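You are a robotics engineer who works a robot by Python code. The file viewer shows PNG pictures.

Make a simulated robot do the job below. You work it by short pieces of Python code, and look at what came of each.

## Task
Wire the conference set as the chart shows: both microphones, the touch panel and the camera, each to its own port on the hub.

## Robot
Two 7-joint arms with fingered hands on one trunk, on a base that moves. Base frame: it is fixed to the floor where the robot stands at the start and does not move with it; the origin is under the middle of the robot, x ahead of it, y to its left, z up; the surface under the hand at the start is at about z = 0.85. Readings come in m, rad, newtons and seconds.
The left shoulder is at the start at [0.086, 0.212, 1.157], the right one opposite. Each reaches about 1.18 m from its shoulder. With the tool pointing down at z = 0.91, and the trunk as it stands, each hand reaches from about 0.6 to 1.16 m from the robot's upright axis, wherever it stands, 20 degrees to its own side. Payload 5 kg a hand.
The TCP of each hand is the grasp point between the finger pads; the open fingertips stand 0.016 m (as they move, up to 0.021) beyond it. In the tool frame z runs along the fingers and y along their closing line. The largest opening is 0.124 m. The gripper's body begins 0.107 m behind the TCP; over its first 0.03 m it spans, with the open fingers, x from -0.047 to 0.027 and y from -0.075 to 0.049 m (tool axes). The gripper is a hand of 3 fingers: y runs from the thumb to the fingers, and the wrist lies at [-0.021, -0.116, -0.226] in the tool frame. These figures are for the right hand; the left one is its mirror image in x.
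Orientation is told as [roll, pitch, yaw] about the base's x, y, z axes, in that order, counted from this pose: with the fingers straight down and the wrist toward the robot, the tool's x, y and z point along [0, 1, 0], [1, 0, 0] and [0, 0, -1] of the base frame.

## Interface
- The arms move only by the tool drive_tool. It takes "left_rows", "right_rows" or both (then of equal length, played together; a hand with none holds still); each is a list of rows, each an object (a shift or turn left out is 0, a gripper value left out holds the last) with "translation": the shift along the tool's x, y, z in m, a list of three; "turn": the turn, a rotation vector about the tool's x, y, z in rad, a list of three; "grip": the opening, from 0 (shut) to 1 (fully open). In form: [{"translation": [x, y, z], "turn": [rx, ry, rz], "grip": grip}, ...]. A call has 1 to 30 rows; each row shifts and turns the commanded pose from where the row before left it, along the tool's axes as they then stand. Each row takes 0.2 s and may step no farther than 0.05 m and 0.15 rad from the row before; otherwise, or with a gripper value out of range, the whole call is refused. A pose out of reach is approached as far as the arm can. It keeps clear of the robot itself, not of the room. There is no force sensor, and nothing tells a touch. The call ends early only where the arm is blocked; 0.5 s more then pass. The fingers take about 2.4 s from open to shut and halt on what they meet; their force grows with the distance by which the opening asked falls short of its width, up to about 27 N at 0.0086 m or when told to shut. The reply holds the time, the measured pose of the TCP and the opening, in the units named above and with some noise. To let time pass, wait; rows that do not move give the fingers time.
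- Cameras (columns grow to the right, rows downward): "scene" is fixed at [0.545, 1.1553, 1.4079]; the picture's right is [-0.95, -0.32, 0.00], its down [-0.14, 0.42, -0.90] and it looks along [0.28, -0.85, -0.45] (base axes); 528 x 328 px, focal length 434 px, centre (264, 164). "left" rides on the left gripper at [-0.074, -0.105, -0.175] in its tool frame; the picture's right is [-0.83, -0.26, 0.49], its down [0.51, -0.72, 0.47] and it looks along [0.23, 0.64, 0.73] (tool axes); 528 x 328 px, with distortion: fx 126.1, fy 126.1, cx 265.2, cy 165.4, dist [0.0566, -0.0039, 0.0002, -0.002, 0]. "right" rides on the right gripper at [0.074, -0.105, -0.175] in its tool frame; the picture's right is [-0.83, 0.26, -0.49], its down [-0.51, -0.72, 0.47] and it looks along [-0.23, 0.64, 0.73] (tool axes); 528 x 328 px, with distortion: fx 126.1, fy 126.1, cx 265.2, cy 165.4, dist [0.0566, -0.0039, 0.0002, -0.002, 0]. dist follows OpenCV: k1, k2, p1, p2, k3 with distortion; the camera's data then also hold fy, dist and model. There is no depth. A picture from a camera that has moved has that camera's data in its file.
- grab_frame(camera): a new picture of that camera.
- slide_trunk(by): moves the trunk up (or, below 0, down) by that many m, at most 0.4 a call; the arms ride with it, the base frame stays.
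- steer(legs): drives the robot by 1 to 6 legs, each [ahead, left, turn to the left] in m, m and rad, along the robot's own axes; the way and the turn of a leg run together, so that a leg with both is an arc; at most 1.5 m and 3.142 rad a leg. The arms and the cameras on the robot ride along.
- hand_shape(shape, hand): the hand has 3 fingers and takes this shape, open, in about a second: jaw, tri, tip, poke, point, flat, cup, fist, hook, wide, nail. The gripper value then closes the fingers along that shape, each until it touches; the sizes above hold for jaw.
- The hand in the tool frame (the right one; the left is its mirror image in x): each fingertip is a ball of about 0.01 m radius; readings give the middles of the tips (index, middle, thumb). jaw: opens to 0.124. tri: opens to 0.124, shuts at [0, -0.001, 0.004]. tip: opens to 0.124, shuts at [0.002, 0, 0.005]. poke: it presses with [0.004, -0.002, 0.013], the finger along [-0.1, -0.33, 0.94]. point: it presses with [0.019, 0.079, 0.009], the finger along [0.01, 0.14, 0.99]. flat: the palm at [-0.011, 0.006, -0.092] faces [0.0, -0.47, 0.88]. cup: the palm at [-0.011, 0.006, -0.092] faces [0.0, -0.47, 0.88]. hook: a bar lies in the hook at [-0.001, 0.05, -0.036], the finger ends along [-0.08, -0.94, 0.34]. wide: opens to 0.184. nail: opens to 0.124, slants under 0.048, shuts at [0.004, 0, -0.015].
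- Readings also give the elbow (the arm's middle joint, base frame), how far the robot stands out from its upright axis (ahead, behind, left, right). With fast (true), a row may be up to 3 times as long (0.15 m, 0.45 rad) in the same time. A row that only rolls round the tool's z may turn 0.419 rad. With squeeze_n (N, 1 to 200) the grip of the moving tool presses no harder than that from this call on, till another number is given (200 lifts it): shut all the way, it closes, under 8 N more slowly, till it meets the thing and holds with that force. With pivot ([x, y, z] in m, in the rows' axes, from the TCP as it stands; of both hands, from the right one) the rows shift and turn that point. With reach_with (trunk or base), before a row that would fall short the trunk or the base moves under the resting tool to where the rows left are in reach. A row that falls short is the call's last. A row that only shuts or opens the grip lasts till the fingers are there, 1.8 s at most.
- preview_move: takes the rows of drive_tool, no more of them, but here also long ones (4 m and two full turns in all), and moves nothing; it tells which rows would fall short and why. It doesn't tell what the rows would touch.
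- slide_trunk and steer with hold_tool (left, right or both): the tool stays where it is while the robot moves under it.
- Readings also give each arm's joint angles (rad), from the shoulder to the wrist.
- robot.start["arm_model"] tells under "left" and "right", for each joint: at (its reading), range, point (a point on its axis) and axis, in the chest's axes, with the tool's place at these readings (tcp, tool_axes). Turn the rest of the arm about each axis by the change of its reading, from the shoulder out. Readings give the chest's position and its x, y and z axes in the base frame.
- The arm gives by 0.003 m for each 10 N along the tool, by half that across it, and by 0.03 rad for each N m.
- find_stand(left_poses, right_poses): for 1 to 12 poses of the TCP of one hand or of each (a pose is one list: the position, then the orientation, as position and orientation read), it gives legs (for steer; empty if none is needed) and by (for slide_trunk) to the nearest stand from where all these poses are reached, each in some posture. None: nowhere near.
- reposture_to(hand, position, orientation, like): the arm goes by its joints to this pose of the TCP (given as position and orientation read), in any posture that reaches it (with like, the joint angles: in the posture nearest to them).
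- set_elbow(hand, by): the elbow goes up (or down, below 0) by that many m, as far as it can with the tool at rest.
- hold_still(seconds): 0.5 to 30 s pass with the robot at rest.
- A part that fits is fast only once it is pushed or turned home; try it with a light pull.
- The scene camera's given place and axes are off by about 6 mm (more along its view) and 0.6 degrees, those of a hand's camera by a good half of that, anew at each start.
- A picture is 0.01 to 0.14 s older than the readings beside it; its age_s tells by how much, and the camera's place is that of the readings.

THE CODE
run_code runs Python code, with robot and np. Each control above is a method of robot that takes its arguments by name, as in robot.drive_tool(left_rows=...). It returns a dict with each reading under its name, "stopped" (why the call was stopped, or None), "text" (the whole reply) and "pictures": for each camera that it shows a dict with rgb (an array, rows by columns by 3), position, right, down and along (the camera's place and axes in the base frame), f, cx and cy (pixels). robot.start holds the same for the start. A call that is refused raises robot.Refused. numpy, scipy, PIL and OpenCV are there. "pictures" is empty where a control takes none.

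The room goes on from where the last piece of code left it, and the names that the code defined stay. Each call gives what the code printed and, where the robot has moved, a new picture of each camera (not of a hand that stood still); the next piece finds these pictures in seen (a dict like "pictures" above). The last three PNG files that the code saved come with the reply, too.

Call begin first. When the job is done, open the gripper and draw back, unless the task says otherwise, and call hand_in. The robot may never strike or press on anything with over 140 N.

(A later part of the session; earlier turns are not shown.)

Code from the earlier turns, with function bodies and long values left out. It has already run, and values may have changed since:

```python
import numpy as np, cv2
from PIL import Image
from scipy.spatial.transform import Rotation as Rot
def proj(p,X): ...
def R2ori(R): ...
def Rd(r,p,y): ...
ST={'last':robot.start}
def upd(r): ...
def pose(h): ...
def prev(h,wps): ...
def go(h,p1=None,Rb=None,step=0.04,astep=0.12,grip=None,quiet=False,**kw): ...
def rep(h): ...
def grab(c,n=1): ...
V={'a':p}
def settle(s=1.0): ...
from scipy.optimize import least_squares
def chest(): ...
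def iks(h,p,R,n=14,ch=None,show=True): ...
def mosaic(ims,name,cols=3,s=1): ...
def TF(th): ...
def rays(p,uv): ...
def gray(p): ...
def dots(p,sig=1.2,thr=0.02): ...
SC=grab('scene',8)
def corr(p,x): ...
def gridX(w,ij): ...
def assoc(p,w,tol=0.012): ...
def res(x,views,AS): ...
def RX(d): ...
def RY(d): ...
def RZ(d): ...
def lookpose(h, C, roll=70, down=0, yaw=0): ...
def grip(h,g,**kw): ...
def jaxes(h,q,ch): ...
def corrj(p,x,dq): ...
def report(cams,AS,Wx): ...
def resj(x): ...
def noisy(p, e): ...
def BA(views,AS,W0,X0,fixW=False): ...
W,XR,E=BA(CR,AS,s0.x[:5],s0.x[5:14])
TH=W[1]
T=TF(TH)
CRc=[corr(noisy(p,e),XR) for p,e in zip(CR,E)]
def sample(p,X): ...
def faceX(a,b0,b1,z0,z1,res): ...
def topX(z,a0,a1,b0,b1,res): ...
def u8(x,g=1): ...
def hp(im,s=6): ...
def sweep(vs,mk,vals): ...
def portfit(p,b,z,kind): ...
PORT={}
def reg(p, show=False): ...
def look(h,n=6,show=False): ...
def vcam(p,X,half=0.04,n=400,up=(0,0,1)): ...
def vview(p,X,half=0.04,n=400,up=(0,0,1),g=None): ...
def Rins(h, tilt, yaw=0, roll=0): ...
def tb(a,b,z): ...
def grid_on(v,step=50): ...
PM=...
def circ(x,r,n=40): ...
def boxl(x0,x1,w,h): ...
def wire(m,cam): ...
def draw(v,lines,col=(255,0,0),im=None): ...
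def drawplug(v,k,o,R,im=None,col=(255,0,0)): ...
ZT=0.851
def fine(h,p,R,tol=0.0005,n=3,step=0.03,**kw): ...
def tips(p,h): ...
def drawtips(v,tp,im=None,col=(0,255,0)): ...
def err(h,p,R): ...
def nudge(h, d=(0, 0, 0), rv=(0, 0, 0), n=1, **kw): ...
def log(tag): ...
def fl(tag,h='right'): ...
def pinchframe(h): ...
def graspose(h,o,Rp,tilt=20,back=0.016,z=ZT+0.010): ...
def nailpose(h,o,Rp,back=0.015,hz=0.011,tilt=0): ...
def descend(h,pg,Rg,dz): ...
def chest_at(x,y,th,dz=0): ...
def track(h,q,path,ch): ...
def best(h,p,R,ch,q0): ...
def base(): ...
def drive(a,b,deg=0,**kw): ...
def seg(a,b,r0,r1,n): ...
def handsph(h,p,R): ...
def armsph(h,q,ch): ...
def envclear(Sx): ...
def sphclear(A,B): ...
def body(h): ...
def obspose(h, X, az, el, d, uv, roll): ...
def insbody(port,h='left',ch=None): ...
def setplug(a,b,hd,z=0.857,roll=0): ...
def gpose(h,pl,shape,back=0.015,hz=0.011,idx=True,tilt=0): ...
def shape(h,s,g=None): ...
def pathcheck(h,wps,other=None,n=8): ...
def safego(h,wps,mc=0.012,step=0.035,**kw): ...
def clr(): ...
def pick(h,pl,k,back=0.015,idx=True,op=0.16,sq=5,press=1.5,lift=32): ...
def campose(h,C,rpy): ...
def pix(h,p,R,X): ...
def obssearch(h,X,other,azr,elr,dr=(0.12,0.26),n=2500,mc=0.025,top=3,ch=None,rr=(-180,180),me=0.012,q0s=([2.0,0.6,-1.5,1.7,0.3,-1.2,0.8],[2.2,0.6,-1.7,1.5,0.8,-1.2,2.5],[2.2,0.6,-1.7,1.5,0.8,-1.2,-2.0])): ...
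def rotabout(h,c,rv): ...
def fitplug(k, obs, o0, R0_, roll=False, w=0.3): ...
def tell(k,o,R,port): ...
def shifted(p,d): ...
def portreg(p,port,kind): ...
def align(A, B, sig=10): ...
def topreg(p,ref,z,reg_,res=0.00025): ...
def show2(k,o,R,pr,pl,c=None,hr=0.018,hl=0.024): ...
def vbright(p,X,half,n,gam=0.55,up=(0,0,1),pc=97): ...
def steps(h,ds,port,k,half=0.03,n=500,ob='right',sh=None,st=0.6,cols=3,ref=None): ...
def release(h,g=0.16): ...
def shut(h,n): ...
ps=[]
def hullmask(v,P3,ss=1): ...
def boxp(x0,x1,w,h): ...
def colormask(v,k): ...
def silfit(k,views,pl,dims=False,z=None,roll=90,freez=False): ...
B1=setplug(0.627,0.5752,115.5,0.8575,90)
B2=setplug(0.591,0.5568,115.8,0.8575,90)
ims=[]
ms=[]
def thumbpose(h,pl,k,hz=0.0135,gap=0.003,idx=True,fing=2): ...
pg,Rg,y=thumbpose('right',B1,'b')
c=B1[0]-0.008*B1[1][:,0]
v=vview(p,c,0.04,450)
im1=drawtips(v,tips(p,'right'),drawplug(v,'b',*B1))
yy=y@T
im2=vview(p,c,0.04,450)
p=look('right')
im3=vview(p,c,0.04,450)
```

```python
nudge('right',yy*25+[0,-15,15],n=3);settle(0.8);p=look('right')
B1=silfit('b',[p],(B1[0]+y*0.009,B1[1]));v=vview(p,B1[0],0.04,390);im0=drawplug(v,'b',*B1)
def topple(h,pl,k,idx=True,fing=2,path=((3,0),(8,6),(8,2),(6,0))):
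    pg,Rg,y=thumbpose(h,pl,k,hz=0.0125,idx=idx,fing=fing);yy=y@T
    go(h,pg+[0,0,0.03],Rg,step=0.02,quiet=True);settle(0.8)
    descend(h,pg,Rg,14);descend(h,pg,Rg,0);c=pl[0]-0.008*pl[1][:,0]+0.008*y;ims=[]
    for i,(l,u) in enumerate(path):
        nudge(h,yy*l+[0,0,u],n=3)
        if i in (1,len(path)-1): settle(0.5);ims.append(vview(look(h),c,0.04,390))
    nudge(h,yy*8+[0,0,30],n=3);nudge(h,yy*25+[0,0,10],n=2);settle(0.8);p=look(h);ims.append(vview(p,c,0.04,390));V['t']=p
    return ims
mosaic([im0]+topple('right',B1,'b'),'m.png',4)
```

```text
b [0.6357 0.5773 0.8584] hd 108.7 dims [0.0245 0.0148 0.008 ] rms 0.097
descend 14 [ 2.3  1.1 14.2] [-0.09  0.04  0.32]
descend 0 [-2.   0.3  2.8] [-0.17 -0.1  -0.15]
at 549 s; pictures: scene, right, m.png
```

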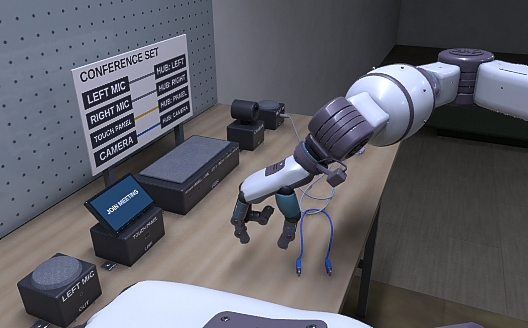

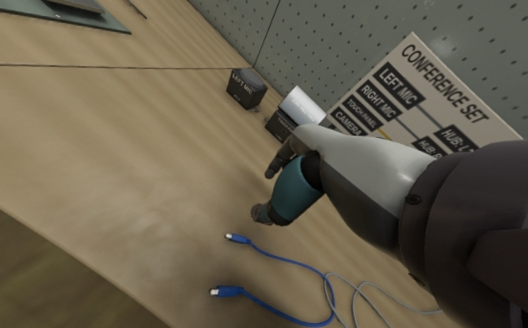

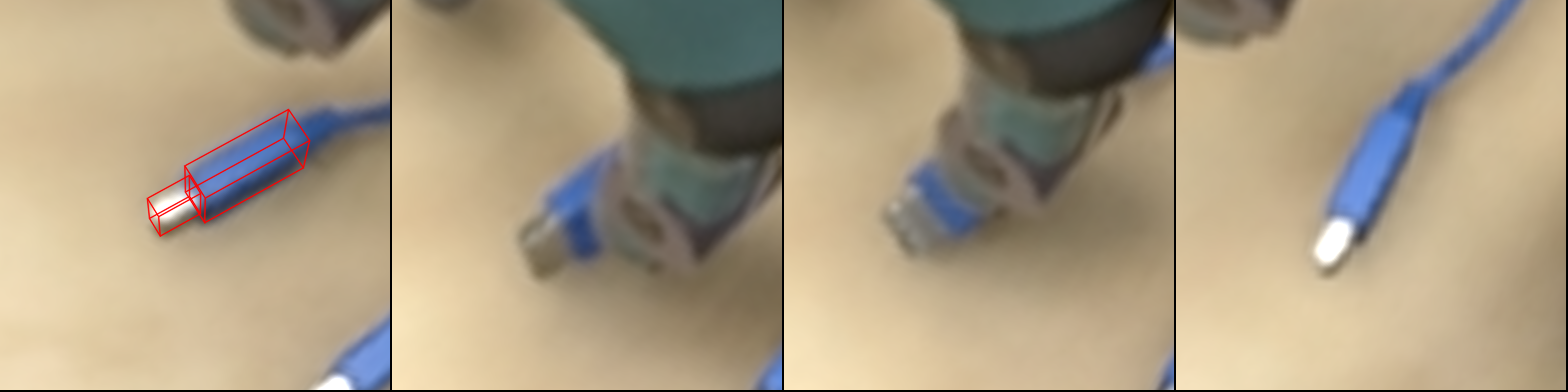

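```python
B1=silfit('b',[V['t']],(B1[0]+y*0.012,B1[1]))
SC['dots']=dots(SC);ij,uv=assoc(SC,W,0.016)
s=least_squares(lambda x:np.r_[(proj(corr(SC,np.r_[x,0,-0.5,-0.5]),gridX(W,ij))-uv).ravel(),x[:3]*20],np.zeros(6),loss='soft_l1',f_scale=0.2,x_scale='jac');XS=np.r_[s.x,0,-0.5,-0.5];print(len(ij),XS,np.median(abs(s.fun)))
def scene(n=6): return corr(grab('scene',n),XS)
pg,Rg,y=thumbpose('right',B1,'b',hz=0.012);yy=y@T
go('right',pg+[0,0,0.03],Rg,step=0.02,quiet=True);settle(0.8);descend('right',pg,Rg,14);descend('right',pg,Rg,-0.5)
c=B1[0]-0.008*B1[1][:,0]+0.008*y;ims=[]
for l,u in ((3,0),(4,2),(4,2),(4,1),(4,0),(4,-1),(4,-2),(0,25)):
    nudge('right',yy*l+[0,0,u],n=2);settle(0.4);ims.append(vview(scene(),c+[0,0,0.005],0.035,390))
mosaic(ims,'m.png',4)
```

```text
b [0.6454 0.5802 0.8584] hd 109.6 dims [0.0245 0.0148 0.008 ] rms 0.112
105 [-0.0023 -0.0038 -0.0016 -0.0072 -0.001   0.0044  0.     -0.5    -0.5   ] 0.04480478184699166
descend 14 [ 1.5  0.3 14.8] [-0.01 -0.24 -0.03]
descend -0.5 [ 0.9 -0.3 -0.2] [-0.04 -0.13 -0.03]
Traceback (most recent call last):
  File "code77", line 10, in <module>
    nudge('right',yy*l+[0,0,u],n=2);settle(0.4);ims.append(vview(scene(),c+[0,0,0.005],0.035,390))
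                                    ~~~~~~^^^^^
  File "code6", line 3, in settle
    def settle(s=1.0): return upd(robot.hold_still(seconds=s))
                                  ~~~~~~~~~~~~~~~~^^^^^^^^^^^
Refused: 0.4 is not a number from 0.5 to 30
at 555 s; pictures: scene, right
```

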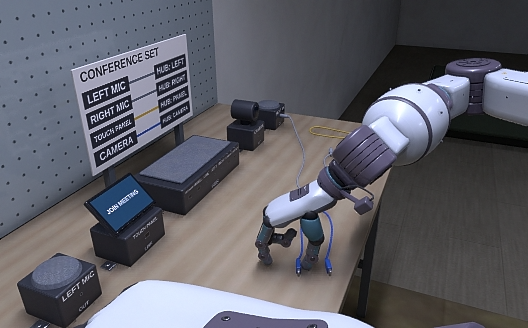

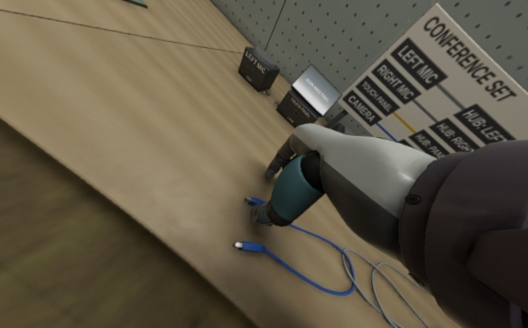

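```python
ims=[vview(scene(),c+[0,0,0.005],0.035,390)]
for l,u in ((4,2),(4,2),(4,1),(4,0),(4,-1),(4,-2),(0,25)):
    nudge('right',yy*l+[0,0,u],n=2);settle(0.5);ims.append(vview(scene(),c+[0,0,0.005],0.035,390))
mosaic(ims,'m.png',4)
```

```text
at 564 s; pictures: scene, right, m.png
```

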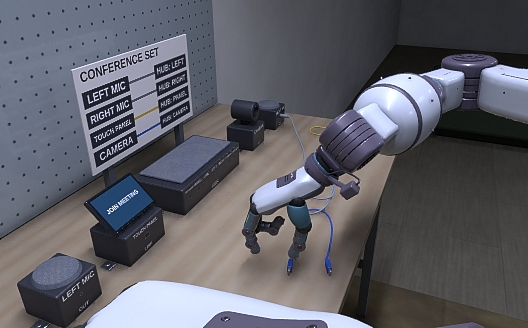

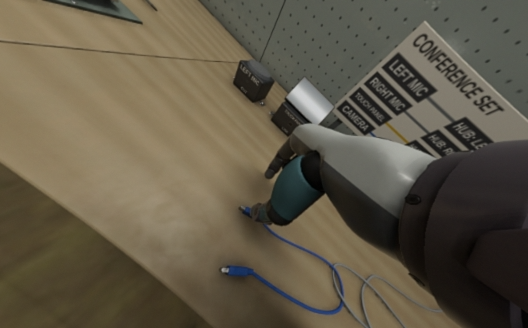

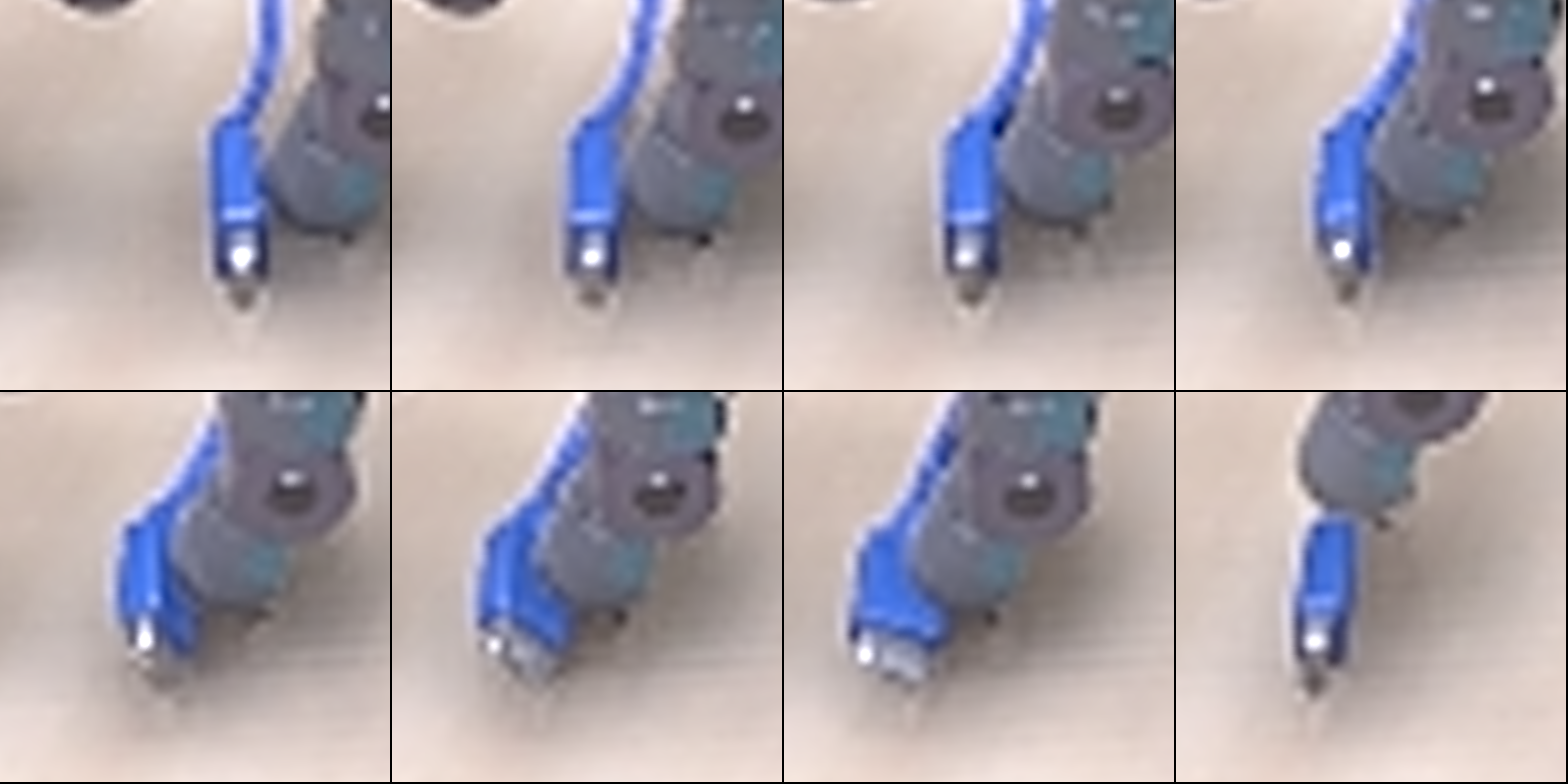

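```python
nudge('right',yy*28+[0,-15,25],n=3);settle(0.8);p=look('right')
B1=silfit('b',[p],(B1[0]+y*0.021,B1[1]));v=vview(p,B1[0],0.04,300);Image.fromarray(drawplug(v,'b',*B1)).save('m2.png')
shape('right','nail',0.15)
pg,Rg=gpose('right',B1,'nail',back=0.012);go('right',pg+[0,0,0.045],Rg,step=0.02);settle(1)
pick('right',B1,'b',back=0.012,sq=6,press=1.0)
```

```text
b [0.6634 0.5845 0.8584] hd 100.3 dims [0.0245 0.0148 0.008 ] rms 0.086
nail 570.5 w 0.0188 gap 39.9 [[4.9, 19.8, -14.1], [-12.8, -5.3, -57.3], [2.8, -20.0, -16.5]]
right [0.7099 0.511  0.8926] [ 0.2 -0.1  5.7] w 0.0188 elb [0.4085 0.0812 1.131 ] q [2.054, 0.862, -1.571, 2.149, 0.894, -1.276, 1.208]
descend 18 [ 0.7  1.8 16.4] [-0.05 -0.07 -0.12]
descend 5 [ 0.1 -0.1  3.6] [-0.05 -0.07 -0.12]
down [ 0.  -0.   1.3]
down 577.7 w 0.0188 gap 39.9 [[4.9, 19.8, -14.1], [-12.8, -5.3, -57.3], [2.8, -20.0, -16.5]]
shut 580.2 w 0.0054 gap 25.3 [[6.0, 11.3, -14.6], [-13.0, -2.3, -71.7], [3.3, -13.7, -17.0]]
[ 0.  -0.   1.3]
up 582.0 w 0.0054 gap 25.3 [[6.0, 11.3, -14.6], [-13.0, -2.3, -71.7], [3.3, -13.7, -17.0]]
at 582 s; pictures: scene, right, m2.png, m.png
```

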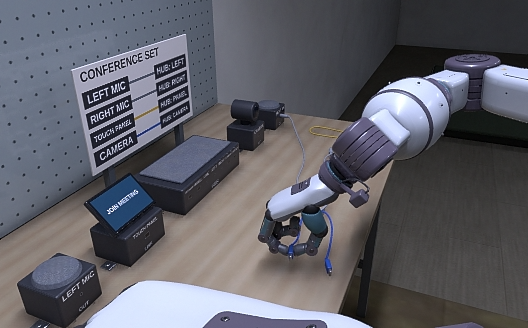

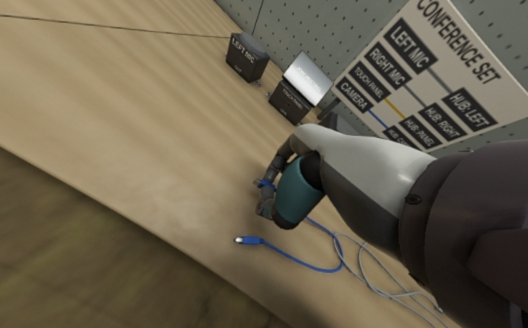

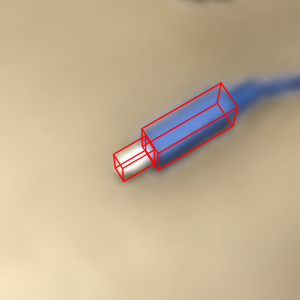

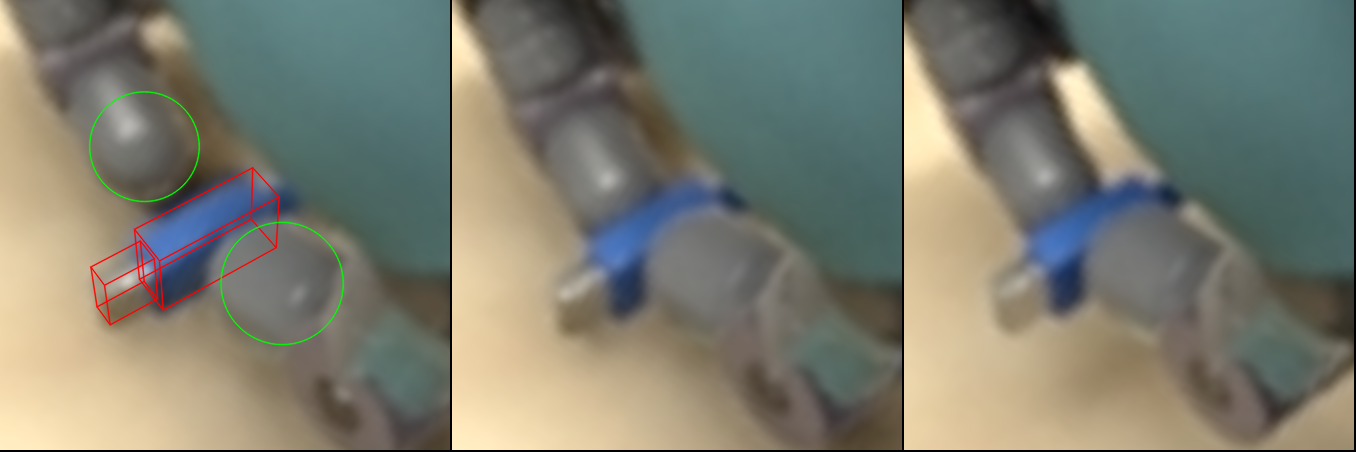

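```python
def Rh(h,hd,roll=0,tilt=0): return T@RZ(hd)@RX(roll)@RY(-tilt)@Rd(0,0,90 if h=='left' else -90)
wp=[(tb(0.77,0.53,0.90),Rh('right',60)),(tb(0.85,0.41,0.90),Rh('right',20)),(tb(0.855,0.22,0.89),Rh('right',-8))]
prev('right',wp);pathcheck('right',wp)
for p,R in wp:
    go('right',p,R,step=0.015,astep=0.07);fl('m')
settle(1);clr()
p=look('right');sc=scene()
mosaic([u8(sample(sc,topX(0.855,0.54,0.96,-0.05,0.70,0.0007)),1.2)],'m.png',1)
```

```text
every row is in reach
right fingertips at the last pose, as now bent (base frame): [[0.875, 0.138, 0.905], [0.86, 0.155, 0.961], [0.878, 0.163, 0.907]]
path hand/arm/other/err [[0.012, 0.164, 0.429, 0.0], [0.03, 0.157, 0.457, 0.0], [0.02, 0.126, 0.583, 0.0]]
right [0.8131 0.4654 0.8996] [  0.    0.3 -34.4] w 0.0054 elb [0.4691 0.1392 1.1322] q [2.056, 0.681, -1.545, 1.845, 0.867, -1.635, 1.667]
m 584.7 w 0.0054 gap 25.3 [[6.0, 11.3, -14.6], [-13.0, -2.3, -71.7], [3.3, -13.7, -17.0]]
right [0.8796 0.3379 0.9013] [ -0.1  -0.1 -74.8] w 0.0046 elb [0.4862 0.1643 1.1266] q [2.066, 0.621, -1.52, 1.471, 0.927, -1.869, 1.984]
m 587.4 w 0.0046 gap 25.5 [[6.0, 11.3, -14.6], [-13.0, -2.3, -71.7], [2.4, -13.9, -15.7]]
right [0.8704 0.1487 0.8888] [   0.     0.1 -103. ] w 0.0046 elb [0.4582 0.1251 1.1225] q [2.035, 0.723, -1.482, 1.208, 0.948, -1.925, 2.105]
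m 590.5 w 0.0046 gap 25.5 [[6.0, 11.3, -14.6], [-13.0, -2.3, -71.7], [2.4, -13.9, -15.7]]
clear env L 0.300/0.433 R 0.019/0.125  LR 0.654
at 591 s; pictures: scene, right, m.png
```

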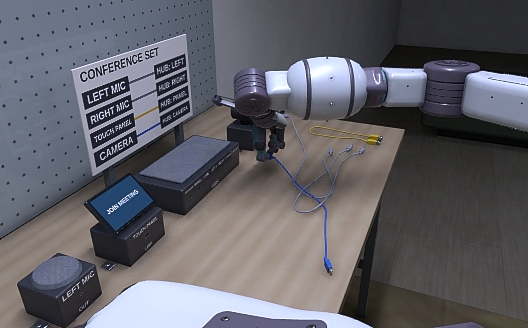

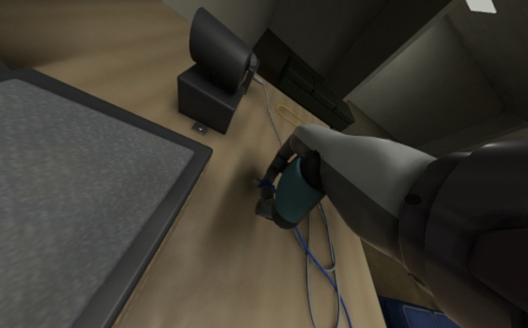

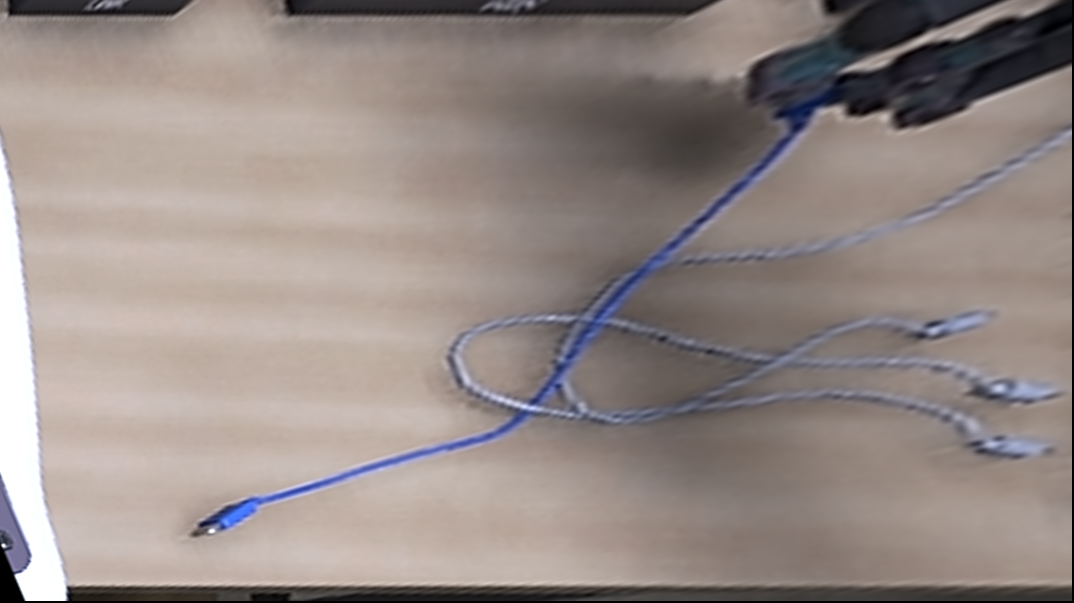

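```python
def putdown(h,z=0.849,g=0.17):
    p,R=pose(h);nudge(h,[0,0,(z-p[2])*1000+6],n=4);settle(0.7);nudge(h,[0,0,(z-pose(h)[0][2])*1000]);settle(0.5);release(h,g);nudge(h,[0,0,45],n=4);settle(0.5)
putdown('right');upd(robot.set_elbow(hand='right',by=0.09))
shape('right','tip',0.42);nudge('right',[-5,-20,10],n=2);settle(0.8)
p=look('right',show=True);B1=silfit('b',[p],setplug(0.869,0.217,-8,0.8584,90));v=vview(p,B1[0],0.04,390,up=T[:,0]);Image.fromarray(drawplug(v,'b',*B1)).save('m2.png')
```

```text
tip 605.8 w 0.0523 gap 71.7 [[-0.1, 34.8, 5.5], [-13.1, -4.9, -56.2], [0.4, -36.9, 3.8]]
right dots 0 [0. 0. 0.] [0. 0. 0.]
b [0.8749 0.2164 0.8584] hd -25.7 dims [0.0245 0.0148 0.008 ] rms 0.114
at 607 s; pictures: scene, right, m2.png
```

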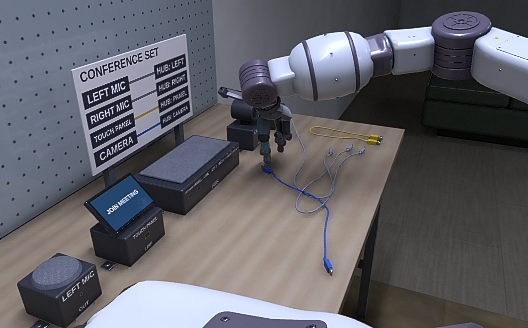

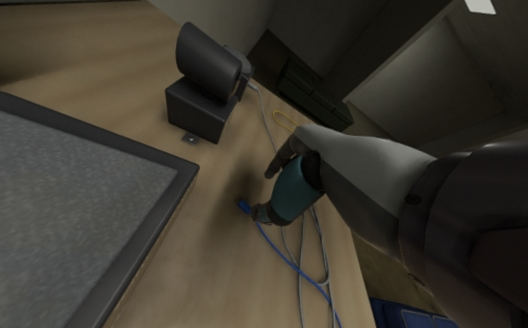

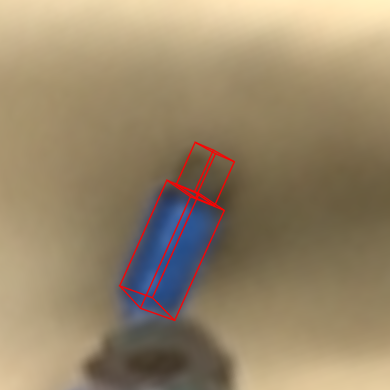

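```python
def topple(h,pl,k,R,side,fing=2,path=((3,0),(4,2),(4,2),(4,1),(4,0),(4,-1),(4,-2),(3,-2),(2,0)),shots=(4,6,8),hz=0.012,dz=0):
    # side=+1 pushes toward the plug's left, -1 toward its right
    o,Rp=pl;d=Rp[:,0];y=side*np.cross([0,0,1],d);c=o-d*(PM[k]['L']/2)-y*(PM[k]['h']/2+0.013);c[2]=ZT+hz+dz
    pg=c-R@np.array(ST['last'][h+'_fingertips'][fing]);yy=y@T
    go(h,pg+[0,0,0.03],R,step=0.02,quiet=True);settle(0.8);descend(h,pg,R,14);descend(h,pg,R,-0.5)
    c=o-0.008*d+0.012*y;ims=[]
    for i,(l,u) in enumerate(path):
        nudge(h,yy*l+[0,0,u],n=2)
        if i in shots: settle(0.5);ims.append(vview(look(h),c,0.035,390,up=d))
    nudge(h,[0,0,30],n=3);nudge(h,yy*25+[0,0,15],n=2);settle(0.8);p=look(h);ims.append(vview(p,c,0.035,390,up=d));V['t']=p
    return ims
mosaic(topple('right',B1,'b',Rh('right',-8),-1),'m.png',4)
```

```text
descend 14 [-0.2  0.7 16.3] [-0.06 -0.05  0.26]
descend -0.5 [ 1.   1.5 -0.5] [-0.07 -0.11 -0.14]
at 624 s; pictures: scene, right, m.png
```

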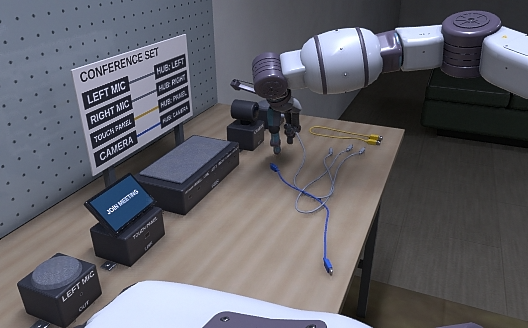

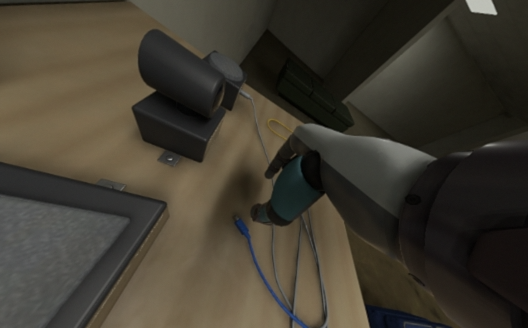

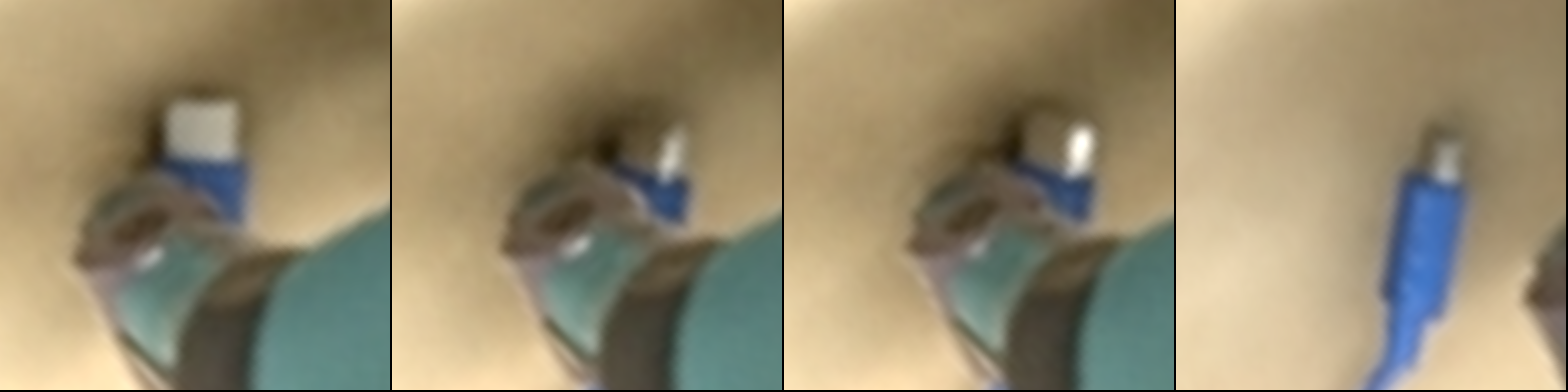

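```python
B1=silfit('b',[V['t']],(B1[0]+T@[-0.01,-0.02,0],B1[1]))
TILT=52
def giver(o,Rp,k,xg=-0.005):
    R=Rp@RX(-90)@Rd(0,0,-90);c=o+Rp@[xg,0.011-PM[k].get('w',0.012)/2,0];return c-R@np.array([-0.0042,-0.0005,-0.015]),R
def taker(o,Rp,xt=-0.018,tilt=None):
    c0,F=pinchframe('right');R=Rp@RY(-(tilt or TILT))@Rd(0,0,-90)@F.T;return o+Rp@[xt,0,0]-R@c0,R
rep('right')
qR=np.array(ST['last']['right_joint angles'])
for bb in (0.3,0.45):
    B=tb(0.03,bb,0);ch=chest_at(B[0],B[1],TH);print('base',bb)
    for q0 in (qR,[2.0,0.6,-1.5,1.7,-2.2,1.2,-0.5]):
        e,mg,q,el=best('right',*taker(T@PORT['CAM'],T),ch,q0);print(' ins e %.3f mg %.2f'%(e,mg),q.round(2),(el@T).round(2))
    e,mg,q,el=best('left',*gpose('left',B1,'nail',0.005,idx=False),ch,[1.8,0.7,-0.7,1.4,1.7,-1.6,-1.0]);print(' pick e %.3f mg %.2f'%(e,mg),q.round(2),(el@T).round(2))
    for hd,ro in [(0,30),(0,0),(-25,30),(-25,55),(25,30),(25,0),(50,30)]:
        o=tb(0.80,bb-0.15,1.03);Rp=T@RZ(hd)@RX(ro)
        g=giver(o,Rp,'b');t=taker(o,Rp)
        e1,m1,q1,el1=best('left',*g,ch,[1.8,0.7,-1.0,1.4,1.0,-1.4,-1.0]);e2,m2,q2,el2=best('right',*t,ch,qR)
        A=np.r_[handsph('left',*g)[[0,1,2,-4,-3,-2,-1]],armsph('left',q1,ch)];Bq=np.r_[handsph('right',*t)[[0,1,2,-4,-3,-2,-1]],armsph('right',q2,ch)]
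        print(' ',hd,ro,'L %.3f %.2f'%(e1,m1),q1.round(1),'R %.3f %.2f'%(e2,m2),q2.round(1),'cl %.3f env %.3f %.3f'%(sphclear(A,Bq),envclear(A),envclear(Bq)))
```

```text
b [0.8592 0.1968 0.8584] hd -37.4 dims [0.0245 0.0148 0.008 ] rms 0.056
right [0.8487 0.0791 0.9094] [   0.     0.  -102.9] w 0.0517 elb [0.4306 0.1028 1.2152] q [2.361, 0.785, -1.998, 1.223, 1.258, -1.709, 2.117]
base 0.3
 ins e 0.000 mg 0.13 [ 1.67  0.62 -1.24  1.73  0.16 -1.87  2.78] [ 0.49 -0.16  0.98]
 ins e 0.000 mg 0.39 [ 2.32  0.55 -2.13  1.73 -2.41  1.62  0.18] [ 0.54 -0.14  1.21]
 pick e 0.000 mg 0.50 [ 1.98  0.14 -1.45  0.88  2.04 -1.51 -1.52] [0.59 0.54 1.09]
  0 30 L 0.000 0.26 [ 1.6  0.5 -1.   1.5  2.6 -0.7 -1.4] R 0.000 -0.13 [ 1.7  0.7 -0.9  2.2  0.6 -2.1  3.1] cl 0.133 env 0.039 0.092
  0 0 L 0.000 0.00 [ 1.3  0.3 -0.7  1.4  2.9 -0.9 -1.8] R 0.000 -0.26 [ 2.2  0.6 -1.7  2.1  0.8 -2.1  3.3] cl 0.133 env -0.062 0.221
  -25 30 L 0.000 0.30 [ 1.7  0.2 -0.9  1.1  2.6 -1.4 -1.4] R 0.001 -0.46 [ 1.7  0.5 -1.   2.   0.6 -2.4  3.5] cl 0.133 env 0.039 0.071
  -25 55 L 0.000 0.54 [ 1.7  0.2 -0.8  1.2  2.1 -1.5 -1.1] R 0.000 -0.05 [ 1.2 -0.4 -0.   2.2 -0.7 -2.1  2.3] cl 0.133 env 0.073 0.065
  25 30 L 0.000 0.69 [ 1.7  0.6 -1.3  1.8  1.   0.   0.3] R 0.000 0.26 [ 1.6  0.8 -0.8  2.2  0.8 -1.7  2.7] cl 0.133 env 0.083 0.120
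  25 0 L 0.000 0.07 [ 1.1  0.2 -0.6  1.7  2.8 -0.5 -2. ] R 0.000 0.14 [ 1.9  0.8 -1.3  2.3  0.4 -1.9  2.7] cl 0.133 env -0.085 0.172
  50 30 L 0.000 0.50 [ 1.7  0.6 -1.4  2.  -0.4 -0.7  1.5] R 0.000 0.41 [ 1.6  1.  -0.8  2.1  1.1 -1.4  2.2] cl 0.133 env 0.080 0.182
base 0.45
 ins e 0.000 mg 0.32 [ 1.57  0.84 -1.1   1.75  0.17 -1.68  2.68] [ 0.42 -0.1   0.99]
 ins e 0.000 mg 0.30 [ 2.3   0.82 -2.1   1.75 -2.56  1.49  0.02] [ 0.47 -0.09  1.19]
 pick e 0.000 mg 0.16 [ 2.01 -0.24 -1.46  0.42  2.04 -1.53 -1.61] [0.57 0.51 1.1 ]
  0 30 L 0.000 0.26 [ 1.6  0.5 -1.   1.5  2.6 -0.7 -1.4] R 0.000 -0.13 [ 1.7  0.7 -0.9  2.2  0.6 -2.1  3.1] cl 0.133 env 0.039 0.092
  0 0 L 0.000 0.00 [ 1.3  0.3 -0.7  1.4  2.9 -0.9 -1.8] R 0.000 -0.26 [ 2.2  0.6 -1.7  2.1  0.8 -2.1  3.3] cl 0.133 env -0.062 0.221
  -25 30 L 0.000 0.30 [ 1.7  0.2 -0.9  1.1  2.6 -1.4 -1.4] R 0.001 -0.46 [ 1.7  0.5 -1.   2.   0.6 -2.4  3.5] cl 0.133 env 0.029 0.071
  -25 55 L 0.000 0.54 [ 1.7  0.2 -0.8  1.2  2.1 -1.5 -1.1] R 0.000 -0.05 [ 1.2 -0.4 -0.   2.2 -0.7 -2.1  2.3] cl 0.133 env 0.073 0.065
  25 30 L 0.000 0.69 [ 1.7  0.6 -1.3  1.8  1.   0.   0.3] R 0.000 0.26 [ 1.6  0.8 -0.8  2.2  0.8 -1.7  2.7] cl 0.133 env 0.083 0.120
  25 0 L 0.000 0.07 [ 1.1  0.2 -0.6  1.7  2.8 -0.5 -2. ] R 0.000 0.14 [ 1.9  0.8 -1.3  2.3  0.4 -1.9  2.7] cl 0.133 env -0.085 0.172
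  50 30 L 0.000 0.50 [ 1.7  0.6 -1.4  2.  -0.4 -0.7  1.5] R 0.000 0.41 [ 1.6  1.  -0.8  2.1  1.1 -1.4  2.2] cl 0.133 env 0.080 0.175
at 624 s; pictures: none, as the robot has not moved
```

```python
go('right',tb(0.80,0.22,1.02),Rh('right',15),quiet=True)
go('right',tb(0.76,0.28,1.10),taker(np.zeros(3),T@RZ(50)@RX(30))[1])
drive(0.03,0.40);clr()
pg,Rg=gpose('left',B1,'nail',0.005,idx=False)
shape('left','nail',0.15)
wp=[(tb(0.76,0.55,1.10),T@Rd(0,0,-70)),(tb(0.82,0.30,1.0),T@Rd(0,0,-115)),(pg+[0,0,0.06]+Rg[:,1]*0.025,Rg)]
prev('left',wp)
if safego('left',wp):
    p=look('left',show=True);B1=silfit('b',[p],B1);v=vview(p,B1[0],0.04,390,up=T[:,0]);Image.fromarray(drawplug(v,'b',*B1)).save('m2.png');clr()
```

```text
right [0.777  0.2181 1.0982] [ 49.4  31.7 -50.2] w 0.0513 elb [ 0.2056 -0.0208  1.1957] q [2.459, 1.332, -1.691, 1.824, 1.614, -1.028, 1.82]
base [0.0266 0.4037 0.066 ] [0.132, 0.3944, 1.1647]
clear env L 0.299/0.402 R 0.141/0.303  LR 0.755
nail 635.5 w 0.0181 gap 40.5 [[-5.1, 19.0, -13.9], [12.2, -5.2, -56.7], [-2.9, -21.4, -15.7]]
every row is in reach
left fingertips at the last pose, as now bent (base frame): [[0.839, 0.095, 0.92], [0.868, 0.102, 0.963], [0.867, 0.124, 0.922]]
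path hand/arm/other/err [[0.213, 0.313, 0.456, 0.0], [0.126, 0.183, 0.209, 0.0], [0.037, 0.093, 0.12, 0.0]]
left [0.8549 0.1105 0.9037] [   0.2    0.4 -131.8] w 0.0179 elb [0.6315 0.4949 1.1323] q [2.091, -0.073, -1.511, 0.71, 2.124, -1.491, -1.463]
left dots 0 [0. 0. 0.] [0. 0. 0.]
b [0.8595 0.1976 0.8584] hd -38.3 dims [0.0245 0.0148 0.008 ] rms 0.128
clear env L 0.034/0.095 R 0.140/0.303  LR 0.124
at 644 s; pictures: scene, right, left, m2.png
```

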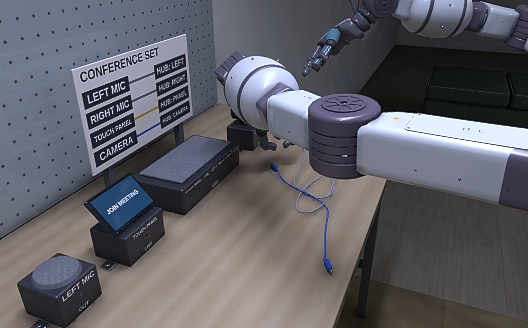

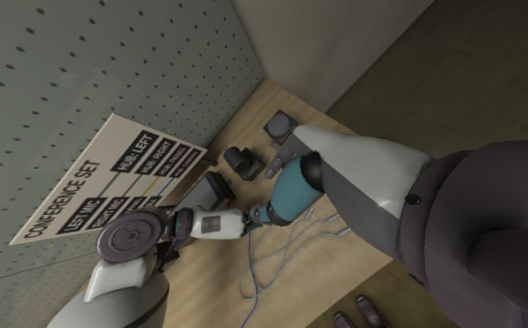

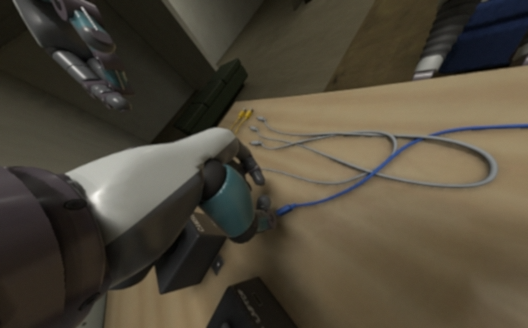

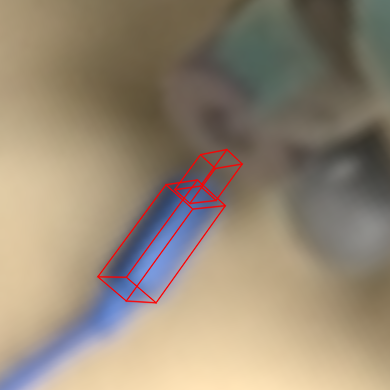

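```python
pg,Rg=gpose('left',B1,'nail',0.0055,idx=False);go('left',pg+[0,0,0.04],Rg,step=0.02,quiet=True);settle(1)
pick('left',B1,'b',back=0.0055,idx=False,sq=7,press=0.5)
```

```text
descend 18 [ 2.  -0.6 18.6] [-0.01  0.08  0.24]
descend 5 [-1.2 -0.4  4. ] [-0.09  0.07 -0.28]
down [-0.3 -0.9  0.9]
down 651.3 w 0.0179 gap 40.5 [[-5.1, 19.0, -13.9], [12.2, -5.2, -56.7], [-2.9, -21.4, -15.7]]
shut 653.4 w 0.005 gap 26.0 [[-5.6, 11.0, -15.2], [11.7, -4.4, -70.3], [-2.9, -14.7, -17.7]]
[-0.4 -0.8  0.9]
up 655.3 w 0.0045 gap 26.0 [[-5.6, 11.0, -15.2], [11.5, -2.2, -71.4], [-2.9, -14.7, -17.7]]
at 655 s; pictures: scene, left, m.png
```

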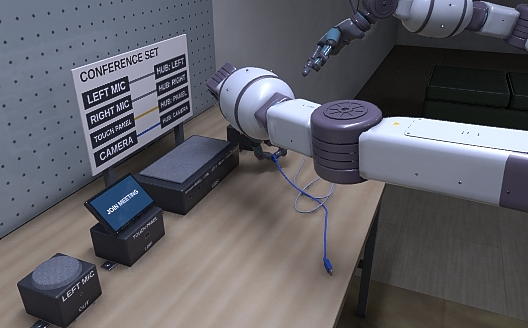

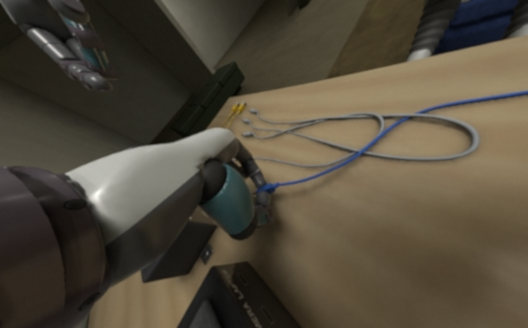

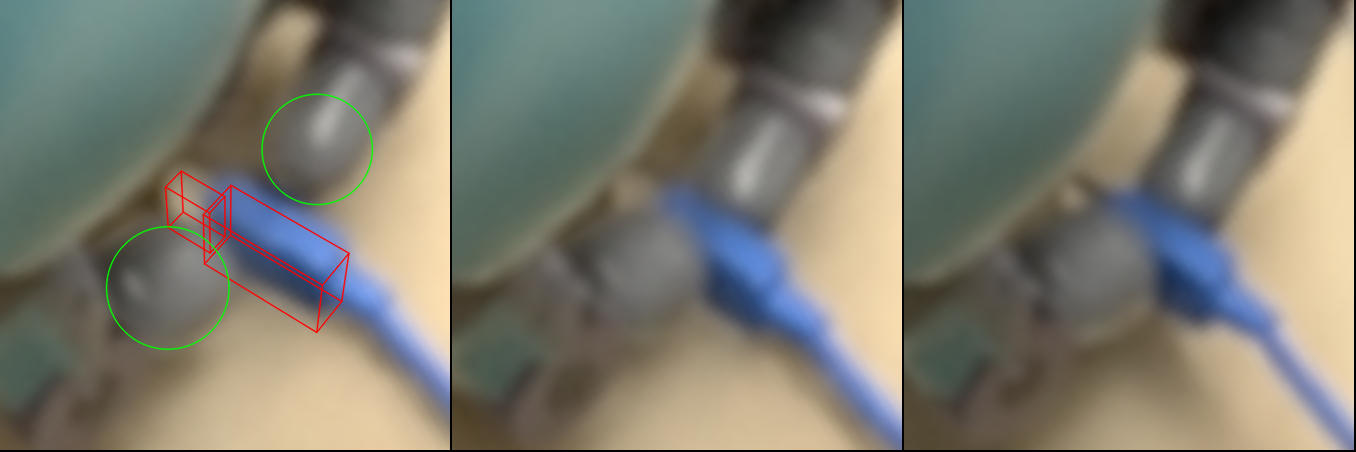

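```python
HO=tb(0.82,0.27,1.01);HR=T@RZ(35)@RX(40)
g=giver(HO,HR,'b',-0.0055);t=taker(HO,HR)
def backoff(t,d): return t[0]-t[1][:,2]*d,t[1]
prev('right',[backoff(t,0.13),t]);prev('left',[(tb(0.84,0.24,0.96),T@Rd(0,0,-95)),g])
safego('right',[backoff(t,0.14)],grip=0.21)
c=pathcheck('left',[(tb(0.84,0.24,0.96),T@Rd(0,0,-95)),g])
if c[:,2].min()>0.015:
    go('left',tb(0.84,0.24,0.96),T@Rd(0,0,-95),step=0.02,astep=0.08);go('left',*g,step=0.02,astep=0.08);fl('m','left')
    go('right',*backoff(t,0.05),step=0.02);settle(1.2);fl('r');clr()
    pr=look('right',show=True);pl=look('left',show=True)
    a=vview(pr,HO-HR[:,0]*0.012,0.04,600);b=vview(pl,HO-HR[:,0]*0.012,0.04,600)
    mosaic([grid_on(drawtips(a,tips(pl,'left'),drawplug(a,'b',HO,HR))),grid_on(drawtips(b,tips(pl,'left'),drawplug(b,'b',HO,HR)))],'m.png',2)
```

```text
every row is in reach
right fingertips at the last pose, as now bent (base frame): [[0.834, 0.167, 0.985], [0.781, 0.154, 1.035], [0.811, 0.217, 1.034]]
every row is in reach
left fingertips at the last pose, as now bent (base frame): [[0.835, 0.193, 1.022], [0.824, 0.246, 1.048], [0.829, 0.21, 1.004]]
path hand/arm/other/err [[0.143, 0.304, 0.099, 0.0]]
right [0.7531 0.0895 1.0796] [ 47.9  41.5 -66.2] w 0.0264 elb [ 0.2559 -0.2766  1.2044] q [2.459, 1.278, -1.696, 2.161, 1.395, -1.126, 2.567]
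path hand/arm/other/err [[0.019, 0.093, 0.073, 0.0], [0.095, 0.039, 0.076, 0.0]]
left [0.8551 0.171  0.9615] [  0.1   0.1 -99.6] w 0.0044 elb [0.6444 0.6427 1.173 ] q [2.182, 0.243, -1.562, 1.206, 2.04, -1.117, -0.791]
left [0.8467 0.191  1.0023] [ -0.2 -49.8 -59.8] w 0.0044 elb [0.5572 0.8084 0.9661] q [1.627, 0.579, -1.122, 1.848, 0.691, -0.34, 0.49]
m 662.9 w 0.0044 gap 26.0 [[-5.6, 11.0, -15.2], [11.5, -2.2, -71.4], [-2.9, -14.7, -17.7]]
right [0.7925 0.153  1.0386] [ 48.1  41.1 -65.7] w 0.0264 elb [ 0.3279 -0.2515  1.215 ] q [2.405, 1.119, -1.749, 2.126, 1.262, -1.066, 2.726]
r 665.7 w 0.0264 gap 48.2 [[1.6, 23.9, 5.3], [-13.0, -4.0, -56.9], [0.3, -24.3, 3.8]]
clear env L 0.121/0.055 R 0.156/0.271  LR 0.021
right dots 59 [-0.65  0.99  0.  ] [-0.03 -0.02  0.12]
left dots 24 [-0.61  0.53  0.72] [-0.12 -0.12 -0.03]
at 666 s; pictures: scene, right, left, m.png
```

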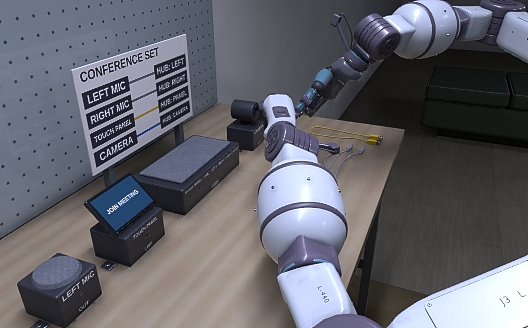

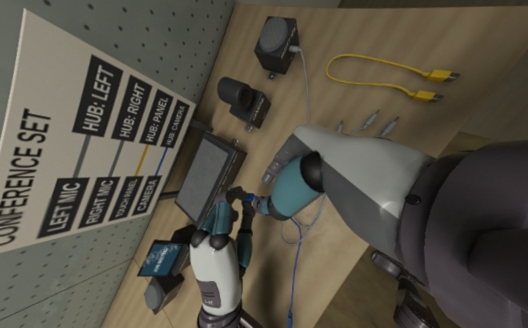

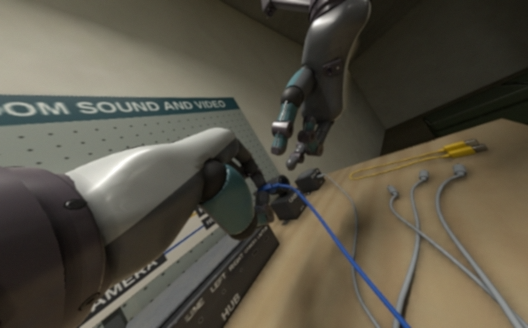

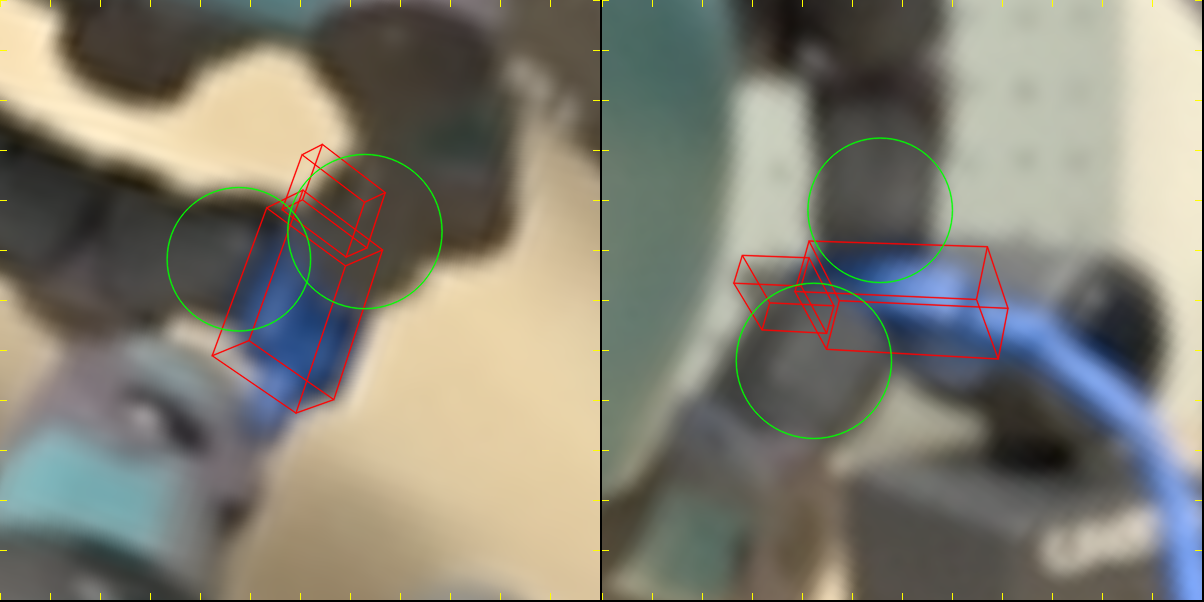

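```python
def fitplug(k,obs,o0,R0_,w=0.4,sp=0.01,sa=(0.1,0.1,0.1)):
    def mk(x): return o0+x[:3],R0_@Rot.from_rotvec(x[3:]).as_matrix()
    def f(x):
        o,R=mk(x);r=[(proj(v,o+R@np.array(l))[0]-uv)*np.linalg.norm(o-v['position'])/v['f']*1000 for v,l,uv in obs]
        return np.r_[np.concatenate(r)/w,x[:3]/sp,x[3:]/np.array(sa)]
    s=least_squares(f,np.zeros(6),x_scale=[1e-3]*3+[1e-2]*3);o,R=mk(s.x);print('res mm',(s.fun[:-6]*w).round(2),'shift',(R0_.T@s.x[:3]*1000).round(1),'rot',np.degrees(s.x[3:]).round(1));return o,R
o,Rp=fitplug('b',[(b,(-0.0335,0,0),(440,324)),(b,(-0.0245,0,0),(375,314)),(a,(-0.0335,0,0),(258,428)),(a,(-0.0245,0,0),(282,373)),(b,(-0.003,0.0074,0),(215,282))],HO,HR,w=0.7,sp=0.002,sa=(0.03,0.1,0.06))
t=taker(o,Rp)
go('right',*backoff(t,0.012),step=0.01,astep=0.05);settle(1.2);print(err('right',*t))
def hoview(o,Rp,k,half=0.035):
    pr=look('right',8);pl=look('left',8);c=o-Rp[:,0]*0.016
    a=vbright(pr,c,half,520,0.7);b=vbright(pl,c,half,520,0.7);tp=tips(pr,'right')
    print('right tips in plug frame',(((tp-o)@Rp)[[0,2]]*1000).round(1).tolist())
    mosaic([grid_on(drawtips(a,tp,drawplug(a,k,o,Rp))),grid_on(drawtips(b,tp,drawplug(b,k,o,Rp))),b],'m.png',3);return a,b,pr,pl
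a,b,pr,pl=hoview(o,Rp,'b')
```

```text
res mm [ 0.45 -0.35  0.21  0.46  0.12  0.38 -0.24  0.02 -0.84 -0.5 ] shift [ 2.  -1.9 -0.7] rot [-0.2 -1.3 -0.6]
right [0.8171 0.1819 1.0163] [ 48.8  41.1 -66.7] w 0.0264 elb [ 0.3643 -0.2304  1.2071] q [2.353, 1.037, -1.749, 2.094, 1.18, -1.058, 2.826]
(array([-5.2, -7.7,  7.2]), array([-0.19, -0.04, -0.06]))
right tips in plug frame [[-28.5, -23.4, 5.5], [-26.6, 24.8, 6.6]]
at 668 s; pictures: scene, right, m.png
```

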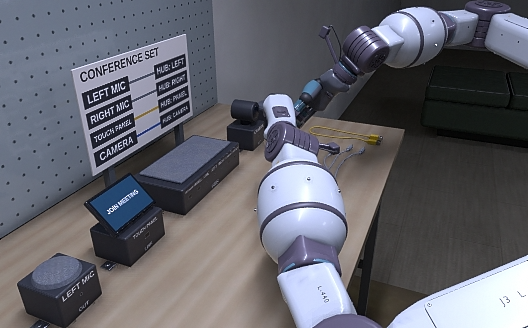

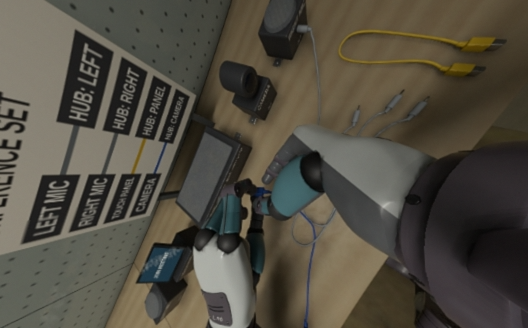

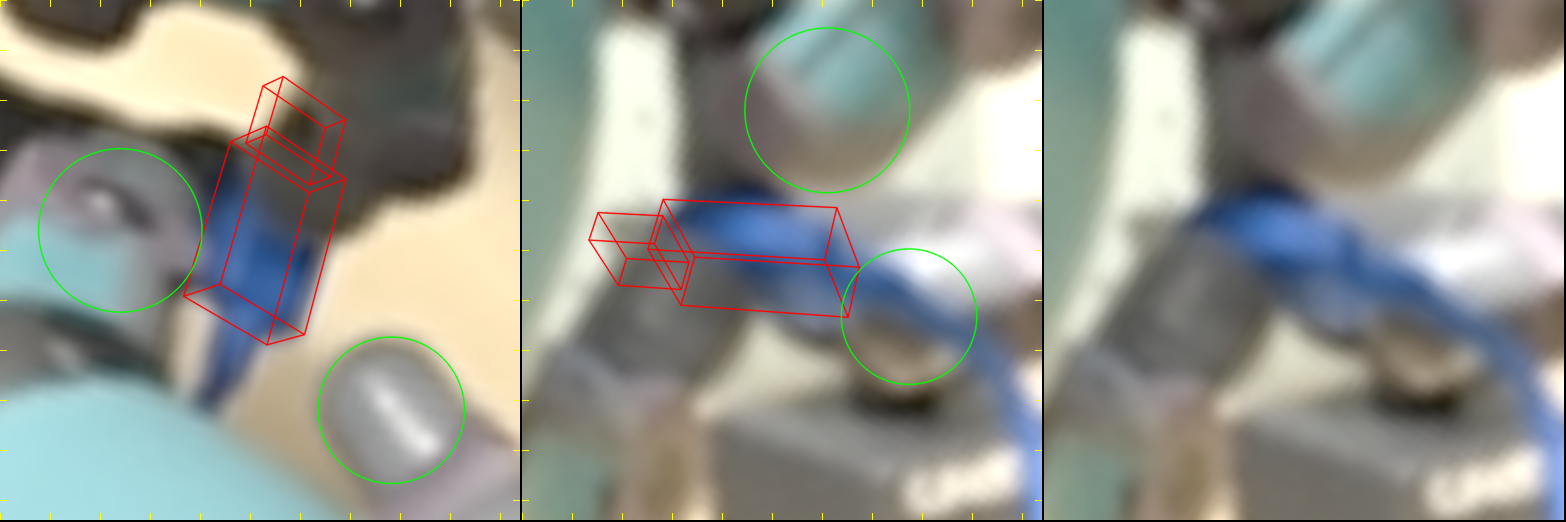

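```python
def bluemask(v,k):
    im=v['rgbf'].clip(1);s=im.sum(2)+10
    f=(im[...,2]-(im[...,0]+im[...,1])/2)/s if k=='b' else (im[...,0]+im[...,1]-2*im[...,2])/s
    return f
ims=[]
for v in (a,b):
    f=bluemask(v,'b');ims.append(grid_on(drawplug(dict(v,rgb=u8(np.dstack([(f+0.1)/0.45*255]*3))),'b',o,Rp)))
    draw(v,[np.array([[-0.0245,0,0],[-0.0335,0,0]])@Rp.T+o],(0,255,0),ims[-1])
    print('view dir in plug frame',Rp.T@v['along'],'right',Rp.T@v['right'],'down',Rp.T@v['down'])
mosaic(ims,'m.png',2)
```

```text
view dir in plug frame [ 0.4398 -0.4837 -0.7567] right [ 0.2451 -0.746   0.6193] down [-0.864  -0.4578 -0.2095]
view dir in plug frame [ 0.3156 -0.8156  0.485 ] right [-0.9472 -0.2401  0.2125] down [-0.0568 -0.5265 -0.8483]
at 668 s; pictures: m.png
```

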